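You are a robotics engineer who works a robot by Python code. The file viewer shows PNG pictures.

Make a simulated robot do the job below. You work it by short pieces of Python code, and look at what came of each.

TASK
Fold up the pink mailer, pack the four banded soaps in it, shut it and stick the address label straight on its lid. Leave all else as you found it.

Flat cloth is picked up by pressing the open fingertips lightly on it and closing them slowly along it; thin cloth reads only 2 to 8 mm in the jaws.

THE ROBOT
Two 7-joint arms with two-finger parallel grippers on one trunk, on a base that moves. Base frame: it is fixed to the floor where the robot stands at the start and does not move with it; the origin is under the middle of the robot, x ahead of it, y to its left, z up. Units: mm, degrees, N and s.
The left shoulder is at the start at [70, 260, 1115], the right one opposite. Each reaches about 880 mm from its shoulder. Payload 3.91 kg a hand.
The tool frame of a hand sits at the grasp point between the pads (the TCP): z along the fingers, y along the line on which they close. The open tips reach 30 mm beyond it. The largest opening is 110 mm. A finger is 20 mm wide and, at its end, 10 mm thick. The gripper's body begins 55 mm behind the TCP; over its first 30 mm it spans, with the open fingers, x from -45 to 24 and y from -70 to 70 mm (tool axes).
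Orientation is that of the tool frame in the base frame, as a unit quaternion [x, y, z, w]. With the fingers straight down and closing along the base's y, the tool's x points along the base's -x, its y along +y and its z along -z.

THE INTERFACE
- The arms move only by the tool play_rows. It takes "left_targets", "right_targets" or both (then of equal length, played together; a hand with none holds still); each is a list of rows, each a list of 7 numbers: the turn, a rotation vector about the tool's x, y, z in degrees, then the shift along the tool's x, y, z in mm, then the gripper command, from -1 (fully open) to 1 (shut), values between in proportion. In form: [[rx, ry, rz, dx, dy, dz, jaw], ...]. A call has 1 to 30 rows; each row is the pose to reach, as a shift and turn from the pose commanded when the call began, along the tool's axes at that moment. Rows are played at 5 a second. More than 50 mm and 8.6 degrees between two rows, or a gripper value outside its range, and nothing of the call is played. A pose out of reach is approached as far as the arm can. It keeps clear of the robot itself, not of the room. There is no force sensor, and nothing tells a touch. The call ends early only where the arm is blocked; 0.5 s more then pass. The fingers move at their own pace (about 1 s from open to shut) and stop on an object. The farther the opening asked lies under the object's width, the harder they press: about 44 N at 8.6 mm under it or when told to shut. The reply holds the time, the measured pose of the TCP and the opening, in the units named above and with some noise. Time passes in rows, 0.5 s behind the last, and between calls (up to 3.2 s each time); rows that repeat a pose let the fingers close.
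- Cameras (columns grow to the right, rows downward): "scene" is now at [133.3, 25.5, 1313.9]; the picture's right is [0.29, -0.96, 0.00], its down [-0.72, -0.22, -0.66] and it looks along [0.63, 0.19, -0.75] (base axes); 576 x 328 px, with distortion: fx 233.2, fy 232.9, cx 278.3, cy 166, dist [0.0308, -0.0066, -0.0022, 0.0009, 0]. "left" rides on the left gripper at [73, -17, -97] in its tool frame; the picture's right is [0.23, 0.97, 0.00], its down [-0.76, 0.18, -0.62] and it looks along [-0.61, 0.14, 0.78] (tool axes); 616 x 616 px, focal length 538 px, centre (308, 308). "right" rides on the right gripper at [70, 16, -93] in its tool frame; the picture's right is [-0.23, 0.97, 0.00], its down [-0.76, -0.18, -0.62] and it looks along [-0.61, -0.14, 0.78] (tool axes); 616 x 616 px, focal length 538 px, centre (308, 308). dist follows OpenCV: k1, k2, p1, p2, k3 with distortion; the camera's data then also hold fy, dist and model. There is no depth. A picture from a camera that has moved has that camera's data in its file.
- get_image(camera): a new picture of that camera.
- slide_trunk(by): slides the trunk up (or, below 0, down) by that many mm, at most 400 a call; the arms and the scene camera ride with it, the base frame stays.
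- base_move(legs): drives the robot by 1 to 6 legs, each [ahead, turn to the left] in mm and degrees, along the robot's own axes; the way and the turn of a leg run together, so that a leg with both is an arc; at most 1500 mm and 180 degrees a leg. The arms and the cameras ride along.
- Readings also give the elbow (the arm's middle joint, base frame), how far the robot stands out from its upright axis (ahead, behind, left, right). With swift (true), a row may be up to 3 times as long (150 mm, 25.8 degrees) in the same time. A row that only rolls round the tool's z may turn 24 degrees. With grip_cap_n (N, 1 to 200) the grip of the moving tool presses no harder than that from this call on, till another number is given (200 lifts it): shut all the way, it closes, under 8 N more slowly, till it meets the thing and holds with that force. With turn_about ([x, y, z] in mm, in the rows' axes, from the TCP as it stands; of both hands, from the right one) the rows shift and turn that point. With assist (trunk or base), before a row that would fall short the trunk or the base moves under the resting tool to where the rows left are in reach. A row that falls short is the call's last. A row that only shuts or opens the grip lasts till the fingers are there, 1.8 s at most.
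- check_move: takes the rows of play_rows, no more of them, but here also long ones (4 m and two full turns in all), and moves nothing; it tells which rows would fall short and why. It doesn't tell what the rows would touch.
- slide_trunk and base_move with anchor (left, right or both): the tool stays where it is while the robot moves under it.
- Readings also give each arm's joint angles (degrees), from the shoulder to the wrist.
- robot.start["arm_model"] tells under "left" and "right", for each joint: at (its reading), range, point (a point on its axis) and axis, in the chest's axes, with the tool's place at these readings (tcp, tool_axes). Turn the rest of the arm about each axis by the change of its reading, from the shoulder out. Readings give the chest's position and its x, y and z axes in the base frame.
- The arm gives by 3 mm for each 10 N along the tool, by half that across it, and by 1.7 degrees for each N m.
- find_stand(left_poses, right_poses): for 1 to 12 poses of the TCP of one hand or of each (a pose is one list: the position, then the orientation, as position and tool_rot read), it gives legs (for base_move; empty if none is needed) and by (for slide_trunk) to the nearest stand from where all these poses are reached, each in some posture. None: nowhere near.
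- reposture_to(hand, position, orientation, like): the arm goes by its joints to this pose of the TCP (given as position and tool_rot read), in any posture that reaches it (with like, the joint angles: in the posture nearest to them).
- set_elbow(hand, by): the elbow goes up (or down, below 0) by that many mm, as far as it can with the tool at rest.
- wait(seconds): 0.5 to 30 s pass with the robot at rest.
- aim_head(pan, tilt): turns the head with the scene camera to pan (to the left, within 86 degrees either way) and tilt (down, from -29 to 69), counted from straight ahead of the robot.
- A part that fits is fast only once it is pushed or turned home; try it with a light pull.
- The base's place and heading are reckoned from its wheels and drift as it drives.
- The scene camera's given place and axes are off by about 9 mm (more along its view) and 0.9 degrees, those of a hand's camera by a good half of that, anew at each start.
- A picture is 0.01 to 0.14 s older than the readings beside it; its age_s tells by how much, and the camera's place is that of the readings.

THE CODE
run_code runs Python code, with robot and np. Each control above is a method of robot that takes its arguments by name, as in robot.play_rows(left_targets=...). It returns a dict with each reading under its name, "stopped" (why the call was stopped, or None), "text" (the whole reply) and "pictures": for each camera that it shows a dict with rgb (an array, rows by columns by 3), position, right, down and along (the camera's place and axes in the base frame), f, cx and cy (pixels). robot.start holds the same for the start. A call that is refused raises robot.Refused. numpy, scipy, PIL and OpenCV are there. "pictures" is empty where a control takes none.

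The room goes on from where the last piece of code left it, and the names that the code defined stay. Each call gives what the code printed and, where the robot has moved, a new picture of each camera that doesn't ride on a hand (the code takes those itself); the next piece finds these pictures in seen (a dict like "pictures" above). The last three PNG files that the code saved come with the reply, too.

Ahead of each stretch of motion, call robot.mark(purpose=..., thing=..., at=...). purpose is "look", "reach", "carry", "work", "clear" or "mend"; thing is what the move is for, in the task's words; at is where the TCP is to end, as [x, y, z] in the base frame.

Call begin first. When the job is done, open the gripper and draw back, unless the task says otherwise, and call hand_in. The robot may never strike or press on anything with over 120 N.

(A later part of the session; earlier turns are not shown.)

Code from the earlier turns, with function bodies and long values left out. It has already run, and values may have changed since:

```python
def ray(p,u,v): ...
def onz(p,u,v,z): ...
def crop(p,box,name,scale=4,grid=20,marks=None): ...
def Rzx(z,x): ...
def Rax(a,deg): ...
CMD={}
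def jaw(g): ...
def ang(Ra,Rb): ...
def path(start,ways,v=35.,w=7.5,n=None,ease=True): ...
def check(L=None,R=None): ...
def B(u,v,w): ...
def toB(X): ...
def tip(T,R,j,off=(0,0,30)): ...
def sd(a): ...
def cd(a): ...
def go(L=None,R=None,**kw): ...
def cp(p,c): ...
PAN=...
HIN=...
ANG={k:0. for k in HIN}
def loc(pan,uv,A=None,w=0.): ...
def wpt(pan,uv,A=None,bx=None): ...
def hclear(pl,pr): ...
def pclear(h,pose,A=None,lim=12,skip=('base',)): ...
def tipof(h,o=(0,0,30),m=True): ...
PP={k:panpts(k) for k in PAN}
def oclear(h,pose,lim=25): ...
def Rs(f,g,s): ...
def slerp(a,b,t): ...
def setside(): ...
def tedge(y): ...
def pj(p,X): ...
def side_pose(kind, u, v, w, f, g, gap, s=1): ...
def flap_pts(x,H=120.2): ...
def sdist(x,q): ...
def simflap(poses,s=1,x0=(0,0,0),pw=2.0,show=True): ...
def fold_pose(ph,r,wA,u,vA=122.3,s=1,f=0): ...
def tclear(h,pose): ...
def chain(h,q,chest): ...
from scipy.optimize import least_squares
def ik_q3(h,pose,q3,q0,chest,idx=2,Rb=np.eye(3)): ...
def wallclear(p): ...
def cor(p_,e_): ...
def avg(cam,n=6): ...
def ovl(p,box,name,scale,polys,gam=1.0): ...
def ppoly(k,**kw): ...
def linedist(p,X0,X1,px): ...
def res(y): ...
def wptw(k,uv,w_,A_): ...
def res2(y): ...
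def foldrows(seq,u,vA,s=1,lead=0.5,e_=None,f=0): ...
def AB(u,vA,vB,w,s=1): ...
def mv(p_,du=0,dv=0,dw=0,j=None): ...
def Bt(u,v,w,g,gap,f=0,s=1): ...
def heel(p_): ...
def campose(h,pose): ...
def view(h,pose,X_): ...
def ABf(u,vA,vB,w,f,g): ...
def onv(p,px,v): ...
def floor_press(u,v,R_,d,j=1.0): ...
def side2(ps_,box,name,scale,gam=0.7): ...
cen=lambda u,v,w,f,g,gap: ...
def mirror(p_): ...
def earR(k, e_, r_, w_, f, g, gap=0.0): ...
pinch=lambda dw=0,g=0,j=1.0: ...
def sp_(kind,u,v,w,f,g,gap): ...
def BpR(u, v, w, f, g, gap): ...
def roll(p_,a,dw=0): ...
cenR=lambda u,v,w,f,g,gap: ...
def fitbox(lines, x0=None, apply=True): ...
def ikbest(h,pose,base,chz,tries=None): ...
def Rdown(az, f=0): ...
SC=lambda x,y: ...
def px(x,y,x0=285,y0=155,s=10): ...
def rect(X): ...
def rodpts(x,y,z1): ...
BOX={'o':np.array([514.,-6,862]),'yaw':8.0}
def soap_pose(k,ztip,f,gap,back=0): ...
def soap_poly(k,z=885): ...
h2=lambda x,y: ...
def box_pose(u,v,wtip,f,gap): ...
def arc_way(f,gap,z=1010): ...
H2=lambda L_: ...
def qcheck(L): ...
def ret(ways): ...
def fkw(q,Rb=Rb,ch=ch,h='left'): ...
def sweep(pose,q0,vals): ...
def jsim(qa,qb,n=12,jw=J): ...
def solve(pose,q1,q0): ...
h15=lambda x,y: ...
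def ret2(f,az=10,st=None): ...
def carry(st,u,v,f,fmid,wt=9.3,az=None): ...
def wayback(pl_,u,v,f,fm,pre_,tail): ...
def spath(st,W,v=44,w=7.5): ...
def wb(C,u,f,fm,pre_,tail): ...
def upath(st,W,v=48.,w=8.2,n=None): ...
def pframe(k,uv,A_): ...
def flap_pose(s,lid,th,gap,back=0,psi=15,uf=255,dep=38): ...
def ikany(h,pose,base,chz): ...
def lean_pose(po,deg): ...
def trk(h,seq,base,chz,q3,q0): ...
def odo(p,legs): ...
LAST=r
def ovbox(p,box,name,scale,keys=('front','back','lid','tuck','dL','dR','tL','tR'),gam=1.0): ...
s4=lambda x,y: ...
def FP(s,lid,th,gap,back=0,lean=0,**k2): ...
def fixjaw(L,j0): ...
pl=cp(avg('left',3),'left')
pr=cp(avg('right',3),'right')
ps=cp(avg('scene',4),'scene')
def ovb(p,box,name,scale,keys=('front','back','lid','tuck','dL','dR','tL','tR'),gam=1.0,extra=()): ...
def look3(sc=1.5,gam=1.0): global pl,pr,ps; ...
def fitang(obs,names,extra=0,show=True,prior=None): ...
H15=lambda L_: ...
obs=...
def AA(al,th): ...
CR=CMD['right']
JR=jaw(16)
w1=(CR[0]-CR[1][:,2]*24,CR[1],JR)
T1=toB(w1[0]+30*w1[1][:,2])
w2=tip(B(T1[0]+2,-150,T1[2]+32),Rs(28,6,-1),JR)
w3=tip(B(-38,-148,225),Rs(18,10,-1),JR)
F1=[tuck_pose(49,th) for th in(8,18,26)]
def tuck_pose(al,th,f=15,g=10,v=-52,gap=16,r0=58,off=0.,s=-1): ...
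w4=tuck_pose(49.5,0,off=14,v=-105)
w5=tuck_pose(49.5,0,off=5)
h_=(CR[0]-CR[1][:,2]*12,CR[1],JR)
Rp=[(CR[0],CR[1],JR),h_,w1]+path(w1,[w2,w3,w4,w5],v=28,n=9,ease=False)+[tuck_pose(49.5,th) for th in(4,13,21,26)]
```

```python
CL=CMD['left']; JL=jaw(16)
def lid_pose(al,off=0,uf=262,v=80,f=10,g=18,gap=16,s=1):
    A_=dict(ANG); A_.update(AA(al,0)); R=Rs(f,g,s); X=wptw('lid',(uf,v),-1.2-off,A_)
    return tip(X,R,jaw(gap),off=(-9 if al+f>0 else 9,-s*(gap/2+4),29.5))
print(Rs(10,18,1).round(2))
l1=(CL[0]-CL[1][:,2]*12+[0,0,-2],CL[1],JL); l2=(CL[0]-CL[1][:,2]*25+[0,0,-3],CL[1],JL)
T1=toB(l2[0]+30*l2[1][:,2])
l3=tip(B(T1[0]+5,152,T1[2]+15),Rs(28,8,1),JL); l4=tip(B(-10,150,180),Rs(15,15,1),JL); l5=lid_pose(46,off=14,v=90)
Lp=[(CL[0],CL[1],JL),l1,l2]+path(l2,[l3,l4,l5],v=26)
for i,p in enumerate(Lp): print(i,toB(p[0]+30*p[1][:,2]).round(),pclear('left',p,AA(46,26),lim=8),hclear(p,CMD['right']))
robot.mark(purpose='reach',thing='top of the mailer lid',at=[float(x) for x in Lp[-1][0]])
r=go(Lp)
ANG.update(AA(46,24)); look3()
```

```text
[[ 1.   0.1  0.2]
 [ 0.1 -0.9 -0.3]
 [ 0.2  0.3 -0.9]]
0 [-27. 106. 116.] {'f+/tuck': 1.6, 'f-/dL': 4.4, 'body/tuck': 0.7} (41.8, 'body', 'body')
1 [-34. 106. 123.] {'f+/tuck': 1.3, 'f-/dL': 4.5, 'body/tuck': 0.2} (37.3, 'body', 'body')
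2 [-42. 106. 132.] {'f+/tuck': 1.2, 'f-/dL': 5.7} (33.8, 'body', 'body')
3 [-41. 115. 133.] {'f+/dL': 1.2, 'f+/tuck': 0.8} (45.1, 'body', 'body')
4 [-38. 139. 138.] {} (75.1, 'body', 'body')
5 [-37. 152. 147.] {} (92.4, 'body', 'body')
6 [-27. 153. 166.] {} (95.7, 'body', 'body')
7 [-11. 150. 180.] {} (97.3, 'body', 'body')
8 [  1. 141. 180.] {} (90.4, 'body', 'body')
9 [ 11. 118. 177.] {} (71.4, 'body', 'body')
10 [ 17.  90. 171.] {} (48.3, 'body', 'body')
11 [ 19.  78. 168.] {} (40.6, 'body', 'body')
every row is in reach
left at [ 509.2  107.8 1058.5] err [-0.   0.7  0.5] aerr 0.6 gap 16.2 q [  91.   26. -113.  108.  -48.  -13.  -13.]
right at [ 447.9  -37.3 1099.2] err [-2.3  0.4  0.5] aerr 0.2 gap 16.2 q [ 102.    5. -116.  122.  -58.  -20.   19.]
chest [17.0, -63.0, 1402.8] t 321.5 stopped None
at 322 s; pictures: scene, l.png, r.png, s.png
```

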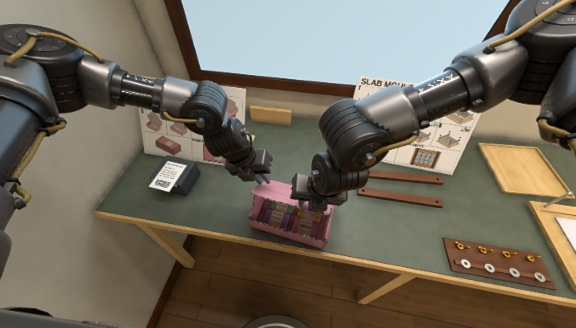

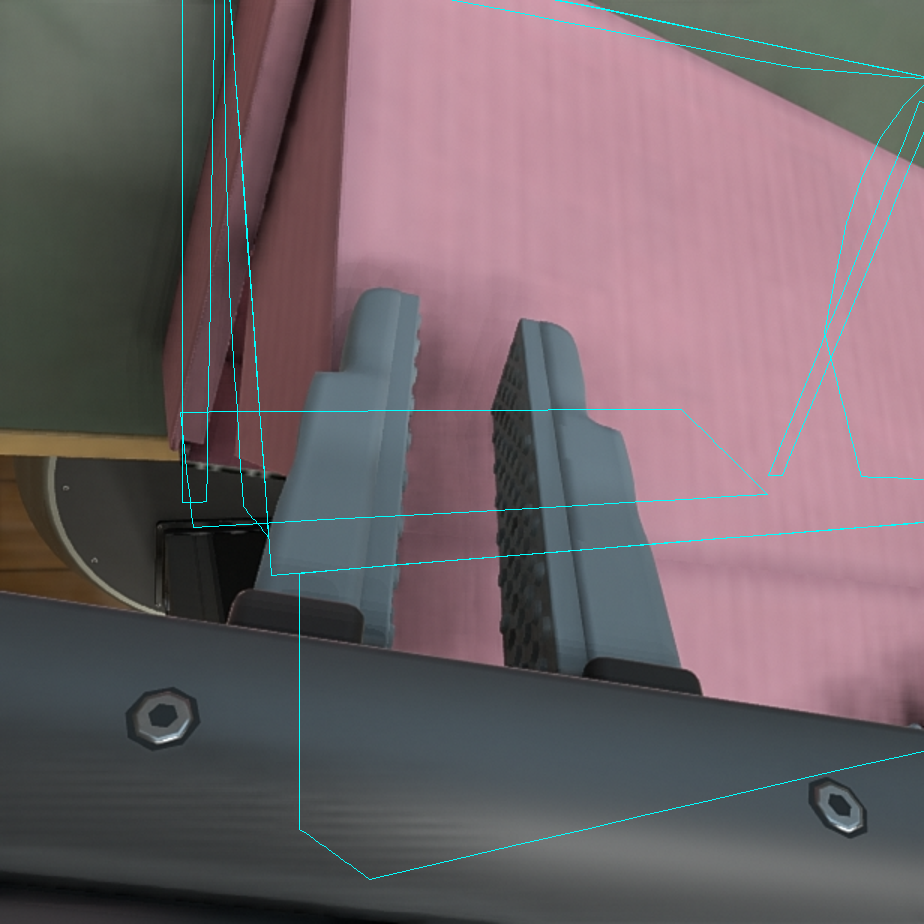

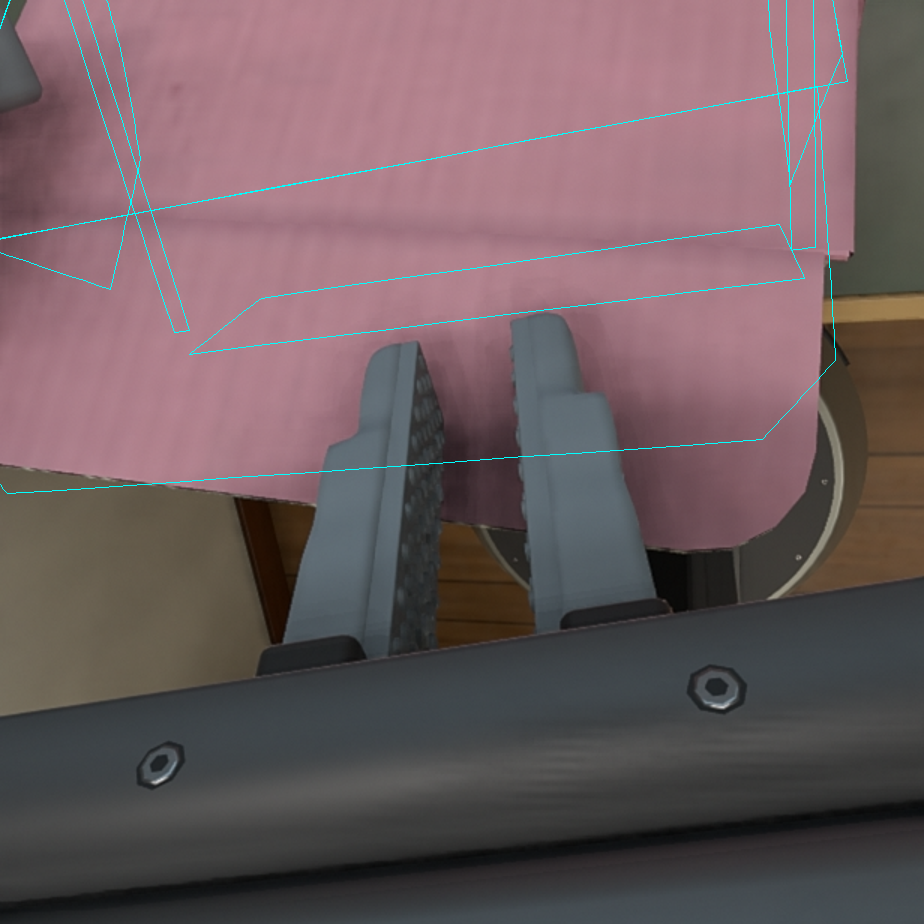

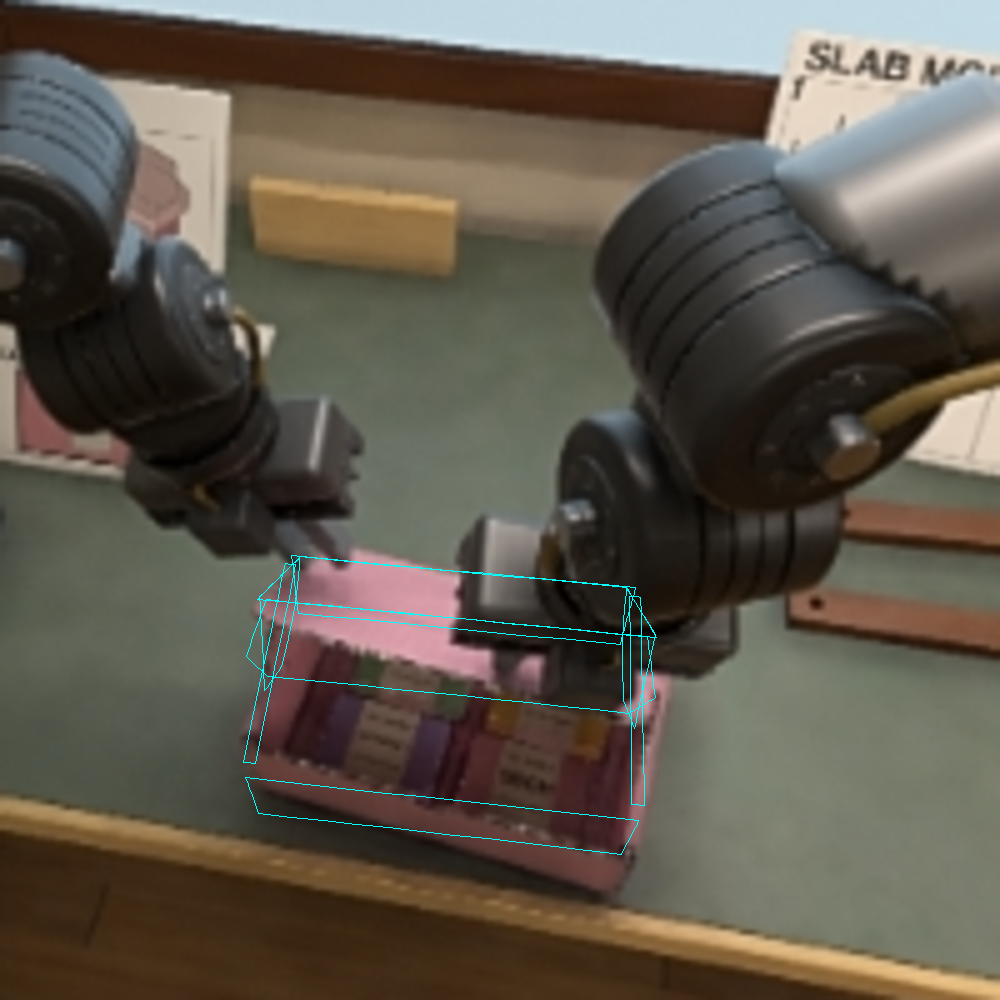

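```python
s5=lambda x,y:(200+x/5-.5,70+y/5-.5)
obs=[(pl,'box',(-75,122.5,69.4),h15(178,447)),
(pl,'lid',((150,109.5,-.5),(280,109.5,-.5)),H15([(350,2),(331,368)])),
(pl,'lid',((145.5,100,-.9),(145.5,-100,-.9)),H15([(592,1),(922,165)])),
(pl,'lid',((292,100,-.9),(292,-100,-.9)),H15([(660,556),(920,590)])),
(pl,'front',((-146,100),(-146,-100)),H15([(195,467),(280,477)])),
(pr,'lid',(292,-109,-.9),h15(852,252)),(pr,'lid',(292,-104,-.9),h15(823,255)),
(pr,'lid',((292,100,-.9),(292,-100,-.9)),H15([(170,218),(500,238)])),
(pr,'lid',((150,-109.5,-.5),(280,-109.5,-.5)),H15([(858,30)])),
(pr,'tuck',((357,100),(357,-100)),H15([(2,465),(315,503),(660,550)]))]
BOX['yaw']=-2.
A_,bx=fitang(obs,['x','y','yaw','back','lid','tuck','front'],prior={'back':1,'front':1})
ANG.update(A_); BOX.update(bx)
ovb(pl,(0,0,616,616),'l.png',1.5); ovb(pr,(0,0,616,616),'r.png',1.5); ovb(ps,(220,150,360,270),'s.png',8)
print('alpha',180-ANG['back']-ANG['lid'],'R tip',tipof('right'),'L tip',tipof('left'))
print('table edge',[onz(pr,*h15(*q),860) for q in[(830,300),(922,297)]],[onz(pl,*h15(*q),860) for q in[(2,432),(165,435)]], 'corners',B(-77,-121,0),B(-77,121,0))
```

```text
{'x': np.float64(508.1), 'y': np.float64(6.0), 'yaw': np.float64(-2.2), 'back': np.float64(90.3), 'lid': np.float64(47.6), 'tuck': np.float64(15.4), 'front': np.float64(86.5)} [-3.2  0.   2.7 -1.2 -1.9 -1.7  2.4  5.8 -0.  -0.7 -1.3  1.9  1.  -0.9 -1.7  0.5  1.4 -0.4 -1.2  1.4 -0.  -0.  -0.   3.3  0.  -0.   1.5]
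alpha 42.14523537759216 R tip [-51.9 -38.9 208.7] L tip [  4.   93.5 168.5]
table edge [array([ 421. , -132.7,  860. ]), array([ 423.2, -166.7,  860. ])] [array([397.6, 180.6, 860. ]), array([403.9, 125.5, 860. ])] corners [ 426.5 -112.   862. ] [435.8 129.8 862. ]
at 322 s; pictures: l.png, r.png, s.png
```

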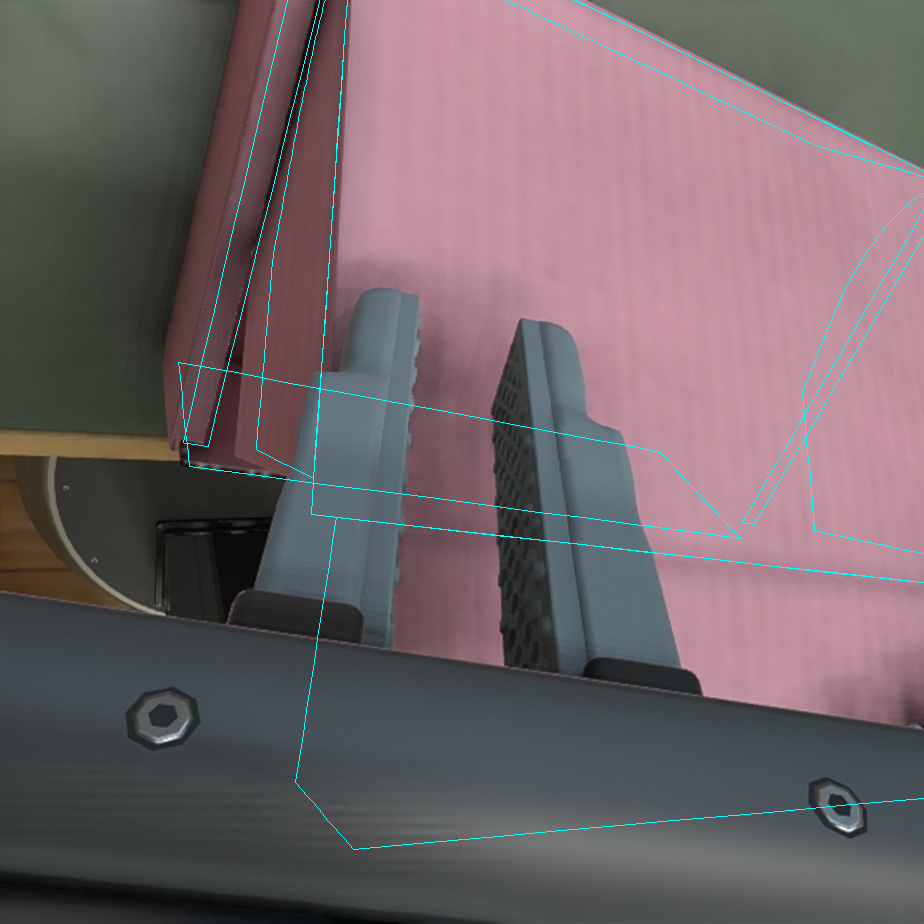

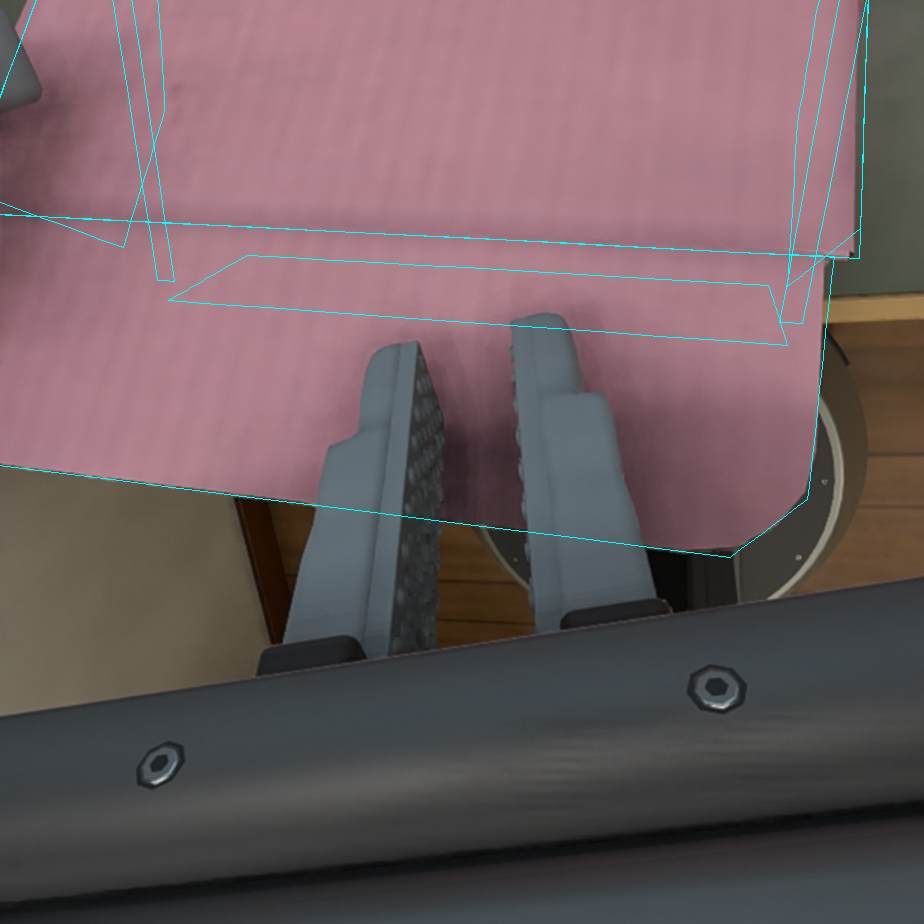

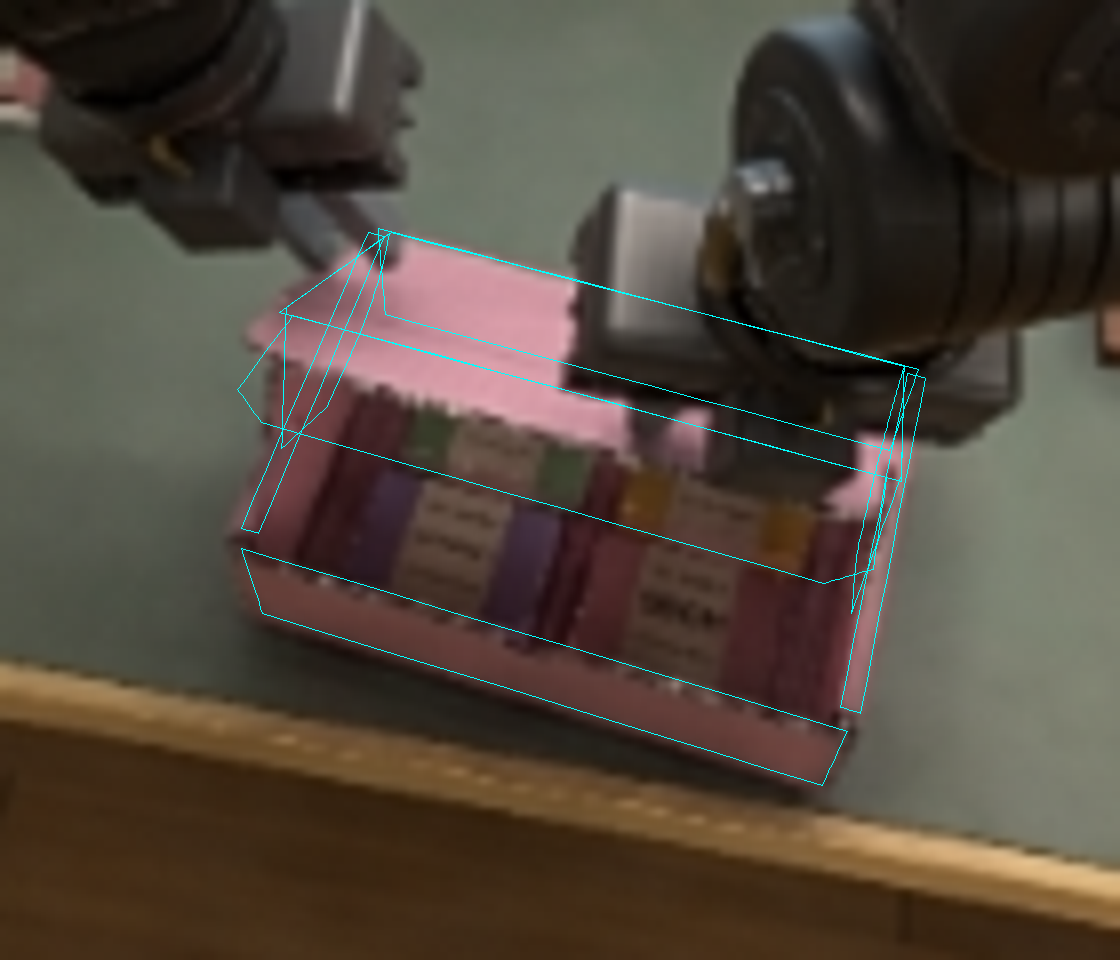

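```python
s8=lambda x,y:(220+x/8-.5,150+y/8-.5)
S8=lambda L_:[s8(*q) for q in L_]
o2=[(ps,'tuck',((357,100),(357,-100)),S8([(330,378),(440,408),(600,452),(820,508)])),(ps,'front',((-146,100),(-146,-100)),S8([(330,585),(560,657),(780,722)]))]
A_,bx=fitang(obs+o2*4,['x','y','yaw','back','lid','tuck','front'],prior={'back':1,'front':1})
A2,bx2=fitang(obs+o2*4,['x','y','z','yaw','back','lid','tuck','front'],prior={'back':1,'front':1})
for nm,p,q,k in(('R lid corner',pr,h15(852,252),0),):
    o,d=ray(p,*q); print(nm,[toB(o+d*t).round(1) for t in(150,165,180,195)])
# tuck edge by plane intersection of right and scene views
def plane(p,q1,q2):
    o,d1=ray(p,*q1); _,d2=ray(p,*q2); n=np.cross(d1,d2); return o,n/np.linalg.norm(n)
def line_at(p,q,pl_): 
    o,d=ray(p,*q); return o+d*((pl_[0]-o)@pl_[1])/(d@pl_[1])
PS=plane(ps,s8(330,378),s8(820,508)); print([toB(line_at(pr,h15(*q),PS)).round(1) for q in[(2,465),(315,503),(660,550)]])
PL=plane(pl,h15(660,556),h15(920,590)); print('crease',[toB(line_at(pr,h15(*q),PL)).round(1) for q in[(170,218),(823,255)]])
```

```text
{'x': np.float64(508.0), 'y': np.float64(6.2), 'yaw': np.float64(-2.3), 'back': np.float64(91.2), 'lid': np.float64(45.8), 'tuck': np.float64(-0.4), 'front': np.float64(86.0)} [-3.9 -0.2  2.1 -0.7 -5.  -4.5  1.   4.4 -0.8 -1.5 -0.9  2.1  1.2 -0.8 -1.2  0.7  1.2  2.4  1.6  4.2 -0.7 -0.8 -0.9 -1.6  1.   1.3  1.1 -0.7 -0.8 -0.9 -1.6
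  1.   1.3  1.1 -0.7 -0.8 -0.9 -1.6  1.   1.3  1.1 -0.7 -0.8 -0.9 -1.6  1.   1.3  1.1 -0.   0.  -0.   0.9 -0.  -0.  -0.4]
{'x': np.float64(509.4), 'y': np.float64(6.6), 'z': np.float64(864.5), 'yaw': np.float64(-2.3), 'back': np.float64(91.5), 'lid': np.float64(45.7), 'tuck': np.float64(-0.9), 'front': np.float64(85.8)} [-4.2 -0.3  2.9 -0.3 -1.4 -1.7 -1.   2.8 -1.5 -2.2 -1.1  1.8  0.8 -1.1 -1.   1.   1.2  0.7 -0.2  2.1 -0.  -0.1 -0.2 -0.9  1.7  2.   1.8 -0.  -0.1 -0.2 -0.9
  1.7  2.   1.8 -0.  -0.1 -0.2 -0.9  1.7  2.   1.8 -0.  -0.1 -0.2 -0.9  1.7  2.   1.8  0.   0.   0.  -0.   1.3 -0.  -0.  -0.7]
R lid corner [array([ -24.1, -100.7,  206.8]), array([ -26.7, -103.9,  192.4]), array([ -29.3, -107. ,  178. ]), array([ -31.9, -110.2,  163.6])]
[array([-78.5,  68.4, 216.1]), array([-77.8,  -7.2, 216.8]), array([-77.7, -76.3, 218.4])]
crease [array([-30.6,  45.9, 170.8]), array([ -30.6, -102.3,  175.5])]
at 322 s; pictures: none, as the robot has not moved
```

```python
ANG.update(A_); BOX.update(bx); ANG.update(back=90.5,lid=46,tuck=1,dL=90,dR=90)
for k in('dL','dR'):
    s=1 if k=='dL' else -1
    if abs(HIN[k][1][1])==111:
        HIN[k]=('lid',(0,s*109),HIN[k][2]); PAN[k]=[(a,b-s*2) if abs(b)==111 else (a,b-s*1.4) for a,b in PAN[k]]; PP[k]=np.array(PP[k])-[0,s*1.7]
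PAN['lid']=[(145.5,109),(292,109),(292,-109),(145.5,-109)]
def cal_pose(al,gap,back=0,psi=25,L=102,v=95,dep=30):
    A_=dict(ANG); A_.update(AA(al,0)); p0,a,b,n=pframe('lid',(145.5+L,v),A_)
    z=-b*cd(psi)-a*sd(psi); x=-a*cd(psi)+b*sd(psi)
    return tip(p0+n*dep-z*back,Rzx(z,x),jaw(gap))
ap=cal_pose(43.5,84,back=36); print(ap[1].round(2),toB(ap[0]),ang(CMD['left'][1],ap[1]))
print(pclear('left',cal_pose(43.5,80),lim=12),oclear('left',ap,50),hclear(cal_pose(43.5,80),CMD['right']))
CL=CMD['left']
m1=tip(B(0,140,178),slerp(CL[1],ap[1],.3),jaw(30)); m2=tip(B(-15,160,150),slerp(CL[1],ap[1],.7),jaw(60))
Lp=fixjaw(upath(CL,[m1,m2,ap],v=35,w=8),CL[2])
for i,p in enumerate(Lp): print(i,round((1-p[2])*55),toB(p[0]+30*p[1][:,2]).round(),pclear('left',p,lim=12),oclear('left',p,40))
r=check(Lp+[cal_pose(43.5,80)])
print(ikany('left',ap,(17,-63,7.4),1400))
```

```text
[[ 0.7  0.7  0.3]
 [ 0.4 -0.  -0.9]
 [-0.6  0.7 -0.3]] [-38.9 154.8 136.5] 75.38378514671402
{'f+/lid': 10.0, 'f+/dL': 10.3, 'f-/eFL': 10.6, 'f-/oL': 8.9, 'f-/tL': 9.1, 'f-/iL': 10.5, 'f-/dL': 9.3} {} (134.6, 'f+', 'f-')
0 16 [  3.  99. 170.] {'f-/lid': 9.6, 'f-/dL': 10.6} {}
1 21 [  2. 115. 174.] {} {}
2 26 [  1. 130. 177.] {} {}
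3 31 [ -0. 141. 178.] {} {}
4 38 [ -2. 148. 176.] {} {}
5 45 [ -6. 155. 168.] {} {}
6 52 [-10. 159. 159.] {} {}
7 59 [-15. 160. 151.] {} {}
8 67 [-19. 156. 144.] {} {}
9 75 [-24. 145. 137.] {} {}
10 75 [-28. 133. 130.] {} {}
11 84 [-30. 128. 128.] {} {}
every row is in reach
(53, array([ 41.,  49., -75.,  91., -20.,  29., -10.]), array([ 202.,  491., 1201.]))
at 322 s; pictures: scene
```

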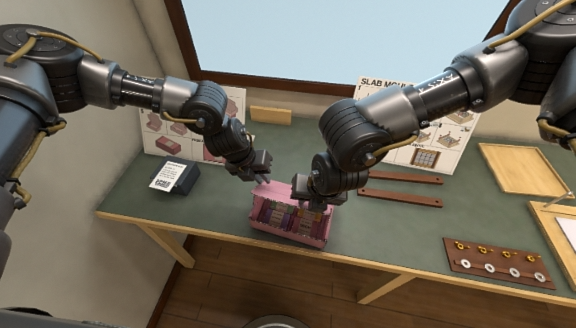

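```python
Rb=Rax([0,0,1],7.4); ch=np.array(LAST['chest position'],float)
def fkw(q,Rb_=None,ch_=None,h='left'):
    Rb_=Rb if Rb_ is None else Rb_; ch_=ch if ch_ is None else ch_
    pts,Rt=chain(h,np.array(q,float),[0,0,0]); return pts@Rb_.T+ch_, Rb_@Rt
for q3 in(-135,-113,-95):
    q,c=ik_q3('left',ap,q3,np.array([70,45,q3,91,-20,20,0.]),ch,Rb=Rb); print(q.round(),fkw(q)[0][3].round())
robot.mark(purpose='reach',thing='left edge of the mailer lid',at=[float(x) for x in cal_pose(43.5,80)[0]])
r=go(Lp); print(LAST['left_elbow'],LAST['stands out'])
look3(2)
```

```text
[  71.   43. -135.   90.   30.   28.   14.] [ 290.  476. 1287.]
[  61.   48. -113.   91.   11.   30.    5.] [ 252.  493. 1259.]
[ 52.  49. -95.  91.  -4.  30.  -2.] [ 227.  496. 1234.]
every row is in reach
left at [475. 162. 998.] err [-0.4 -0.4 -0.5] aerr 0.2 gap 84.1 q [ 54.  50. -98.  92.  -2.  30.  -1.]
right at [ 448.   -37.5 1099.1] err [-2.2  0.2  0.4] aerr 0.2 gap 16.2 q [ 102.    5. -116.  122.  -58.  -20.   19.]
chest [16.6, -63.6, 1400.4] t 324.3 stopped None
[229.8, 499.6, 1236.4] [529.0, 284.0, 604.0, 348.0]
at 324 s; pictures: scene, l.png, r.png, s.png
```

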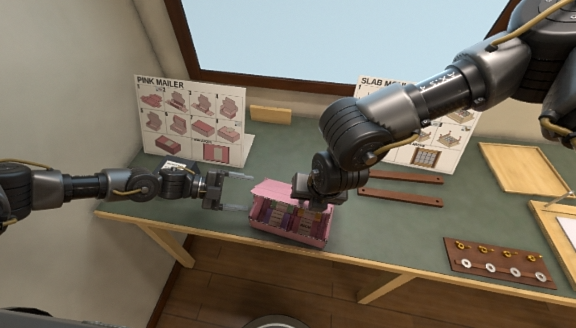

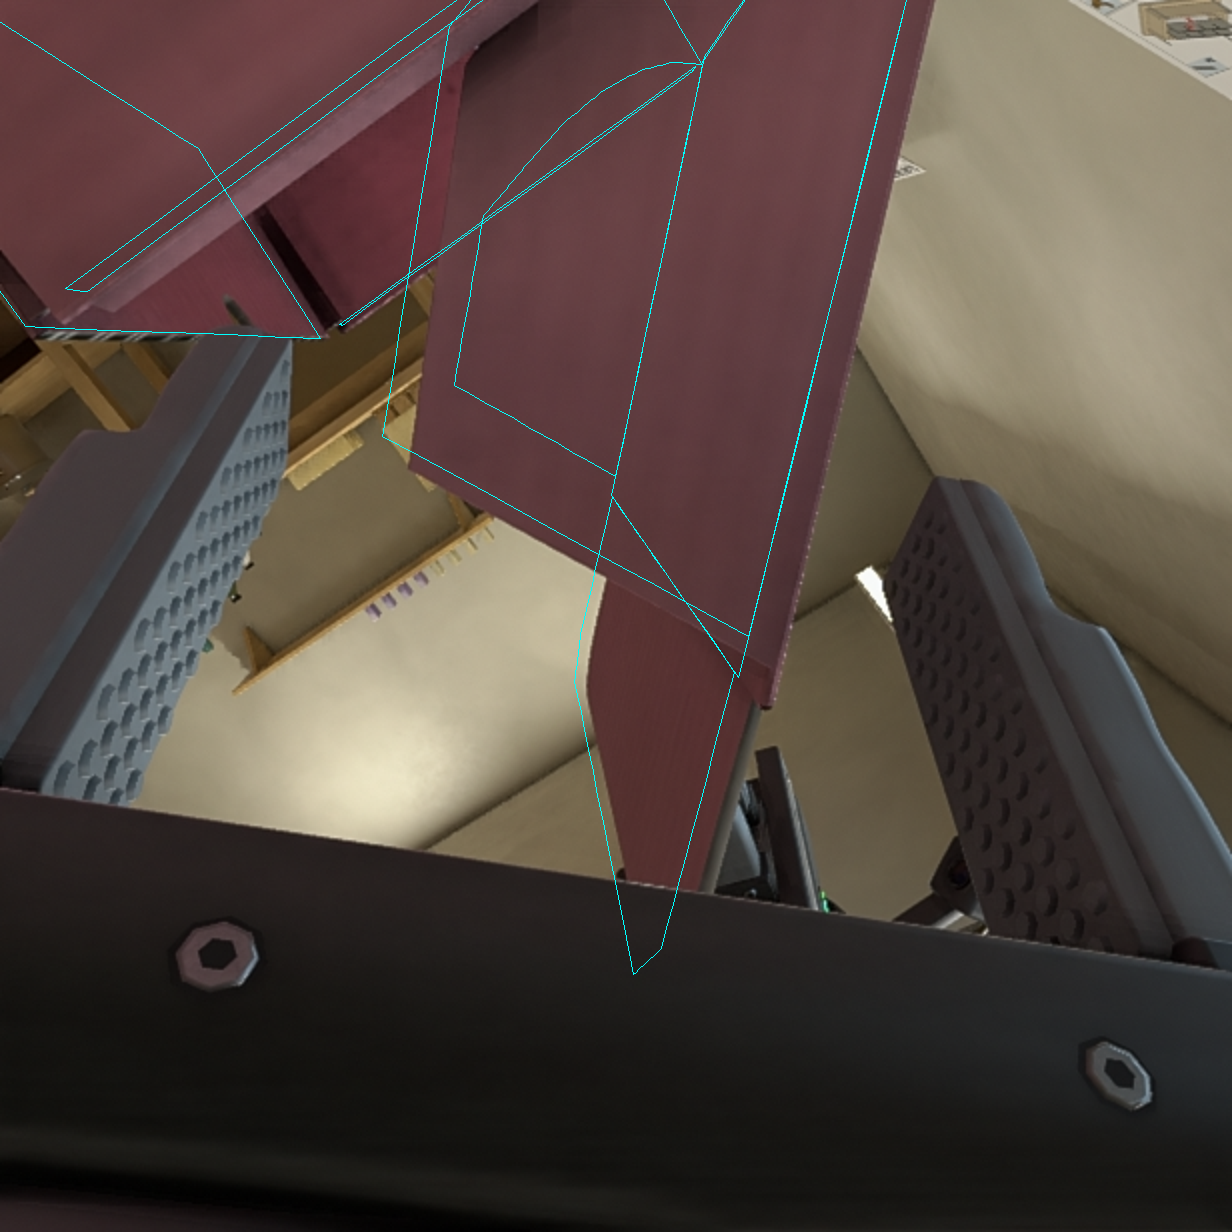

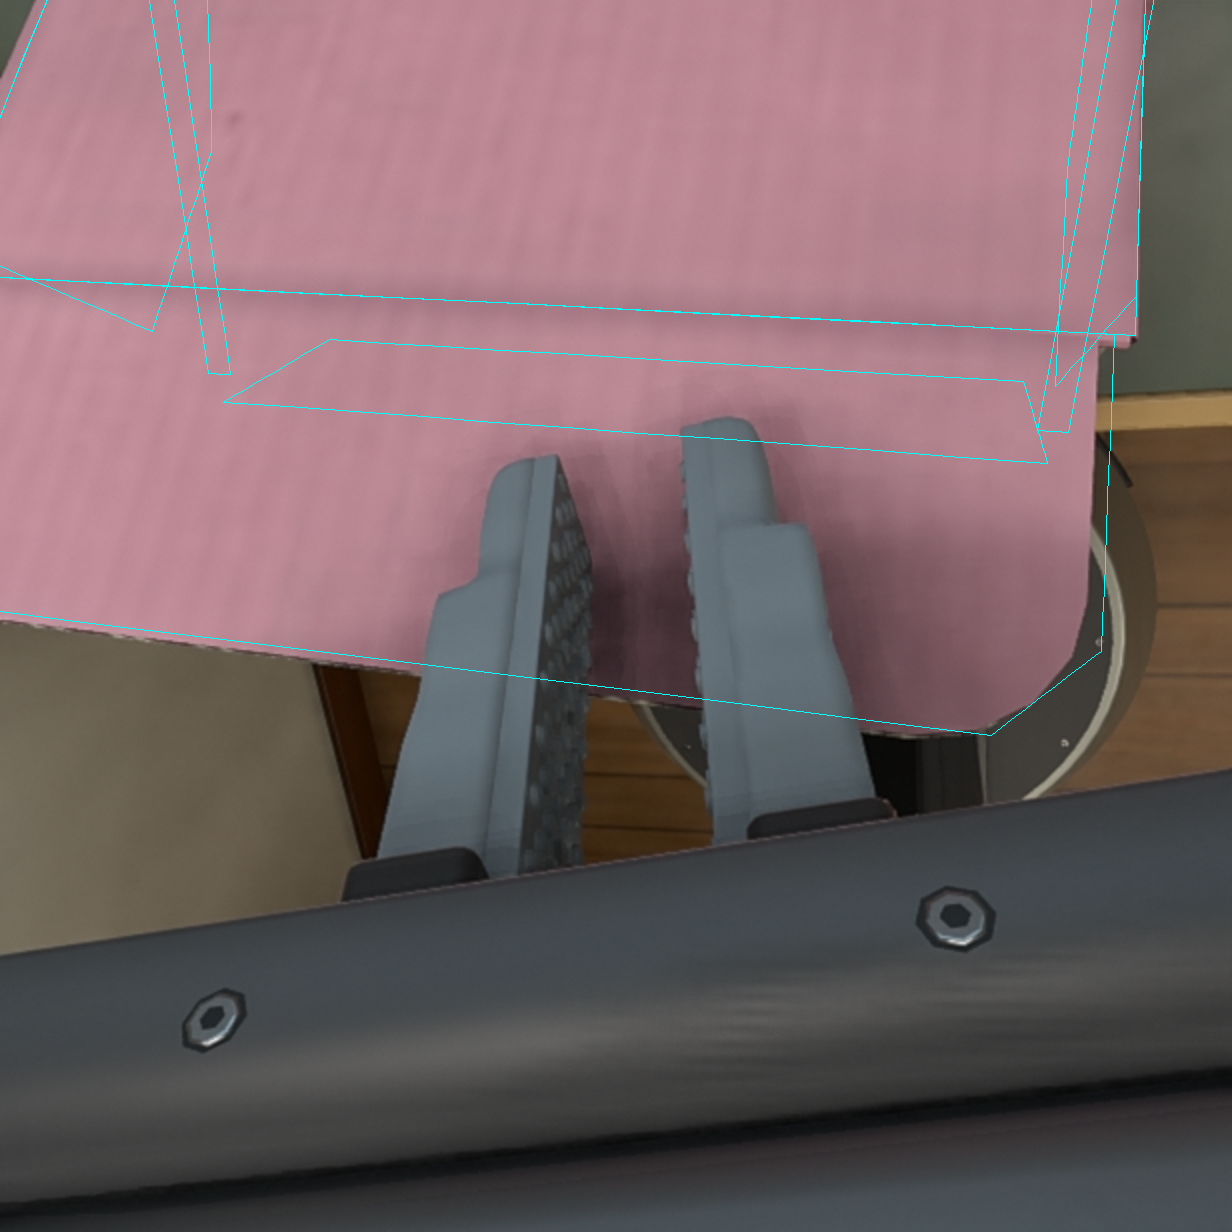

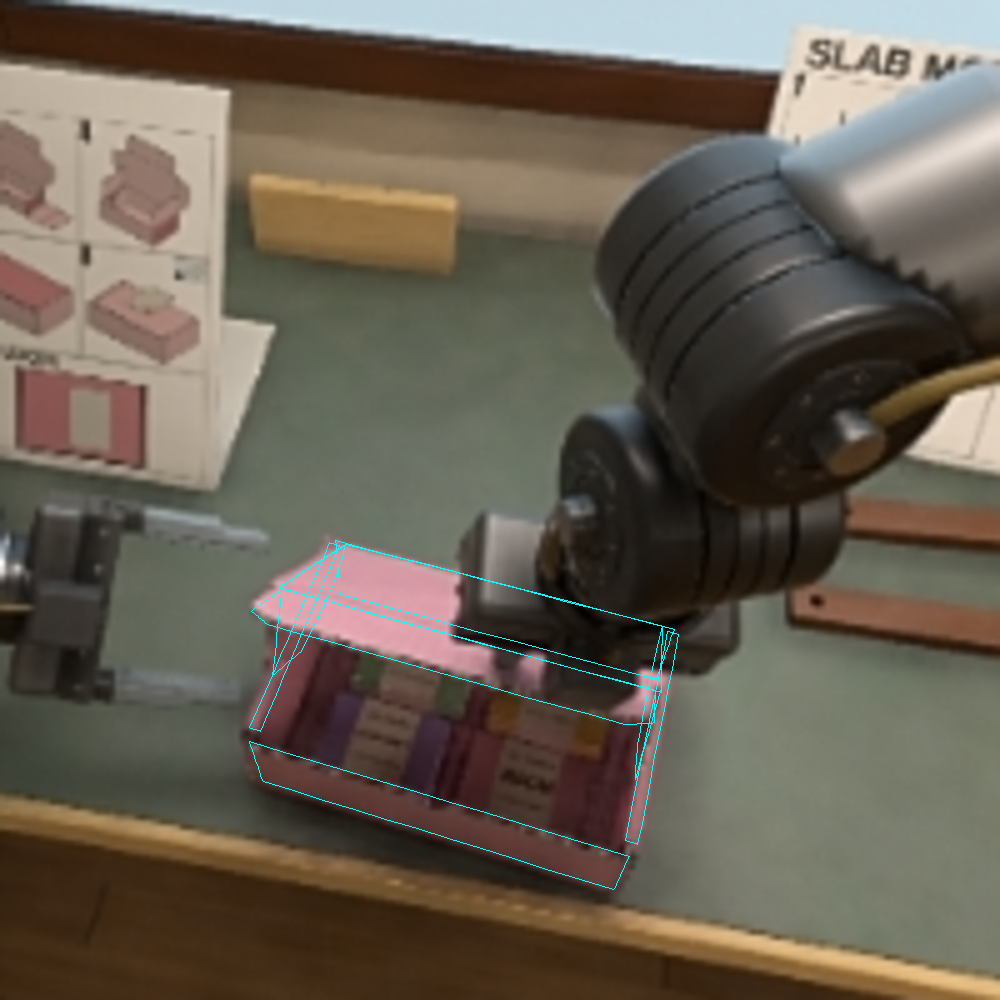

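```python
ANG.update(lid=45,tuck=1)
gp=cal_pose(43.5,80,dep=27,L=103)
Lp=fixjaw(path(CMD['left'],[gp],v=16),CMD['left'][2]); Lp+=[(gp[0],gp[1],1.)]
robot.mark(purpose='reach',thing='left edge of the mailer lid',at=[float(x) for x in gp[0]])
r=go(Lp,None,grip_cap_n=10)
print(tipof('right',(-9,11,29.5)), toB(wptw('tuck',(292+45,-50),-1.2,ANG)))
pl=cp(avg('left',2),'left'); ovb(pl,(0,0,616,616),'l.png',1.5)
TH=[1,8,17,27,37,47,56,63,72,82,92,102,109,112]
Rp=[]
for i,th in enumerate(TH):
    p=tuck_pose(44.5,th,v=-50,r0=46+7*min(1,i/4)); 
    if i<3: p=(p[0],slerp(CMD['right'][1],p[1],(i+1)/3.5),p[2])
    Rp.append(p)
print([toB(p[0]+30*p[1][:,2]).round().tolist() for p in Rp]); print([hclear(CMD['left'],p)[0] for p in Rp[::3]],[pclear('right',p,AA(44.5,th),lim=6) for p,th in list(zip(Rp,TH))[::3]]); r=check(None,Rp)
```

```text
every row is in reach
left at [485.6 129.1 991.4] err [-0.9 -0.2  0.5] aerr 0.2 gap 63.1 q [ 53.  46. -97.  91.  -2.  27.  -0.]
right at [ 447.9  -37.6 1099. ] err [-2.3  0.1  0.3] aerr 0.2 gap 16.2 q [ 102.    5. -116.  122.  -58.  -20.   19.]
chest [16.6, -63.8, 1400.4] t 326.9 stopped None
[-57.8 -51.8 204.8] [-60.3 -50.  203.4]
[[-54.0, -38.0, 208.0], [-58.0, -38.0, 205.0], [-64.0, -39.0, 199.0], [-69.0, -39.0, 192.0], [-73.0, -39.0, 183.0], [-73.0, -39.0, 174.0], [-72.0, -39.0, 166.0], [-71.0, -39.0, 161.0], [-69.0, -39.0, 156.0], [-66.0, -39.0, 150.0], [-62.0, -39.0, 146.0], [-57.0, -39.0, 142.0], [-54.0, -39.0, 140.0], [-52.0, -39.0, 139.0]]
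[139.2, 135.9, 127.1, 120.6, 115.6] [{'f+/tuck': 0.8, 'f-/tuck': 1.3}, {'f+/tuck': 1.2, 'f-/tuck': 3.3}, {'f+/tuck': 0.4, 'f-/tuck': 4.1}, {'f+/tuck': 0.8, 'f-/tuck': 3.8}, {'f+/tuck': 0.9, 'f-/tuck': 3.1}]
every row is in reach
at 327 s; pictures: scene, l.png
```

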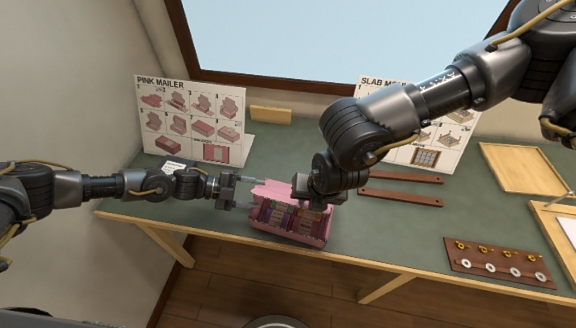

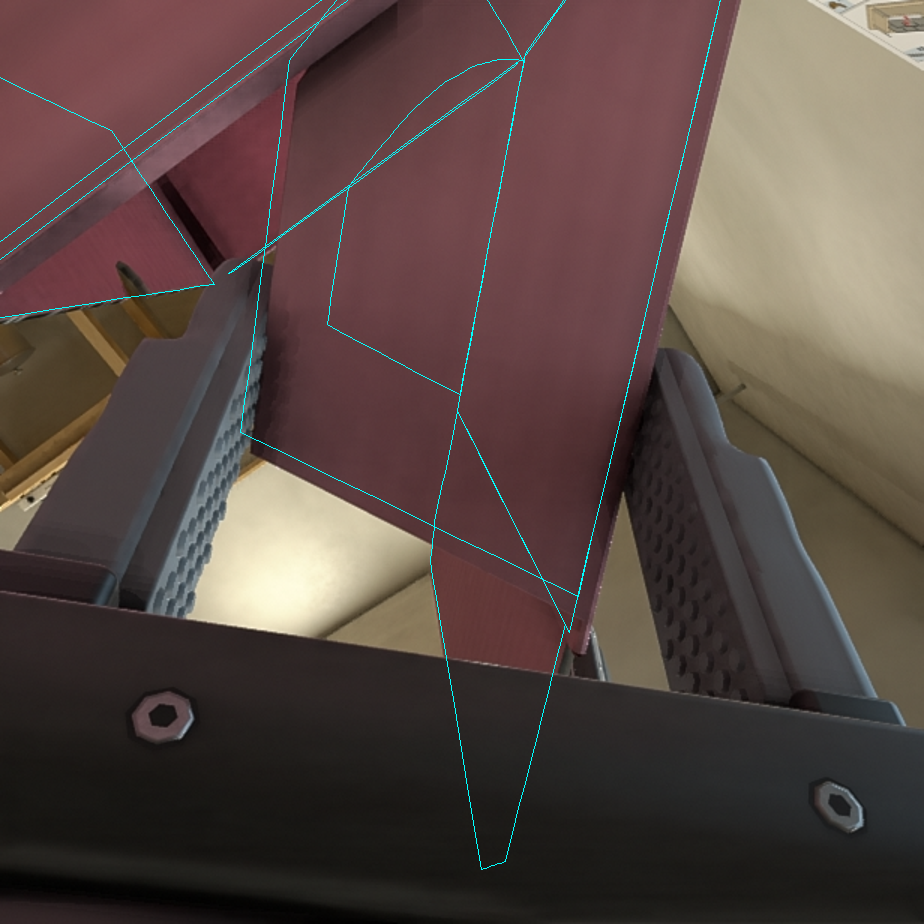

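```python
Rp=[Rp[i] for i in(0,1,2,3,4,5,7,9,10,11,13)]
robot.mark(purpose='work',thing='tuck flap of the mailer lid',at=[float(x) for x in Rp[-1][0]])
r=go(None,Rp)
ANG.update(AA(44.5,112)); look3(2)
```

```text
every row is in reach
left at [486.7 130.1 991.4] err [0.2 0.8 0.5] aerr 0.7 gap 63.1 q [ 52.  46. -97.  91.  -1.  26.  -1.]
right at [ 445.5  -33.8 1030.2] err [-1.1  1.9  0.9] aerr 0.2 gap 16.2 q [  93.    1. -121.  115.  -59.  -28.   29.]
chest [16.4, -63.6, 1400.3] t 329.6 stopped None
at 330 s; pictures: scene, l.png, r.png, s.png
```

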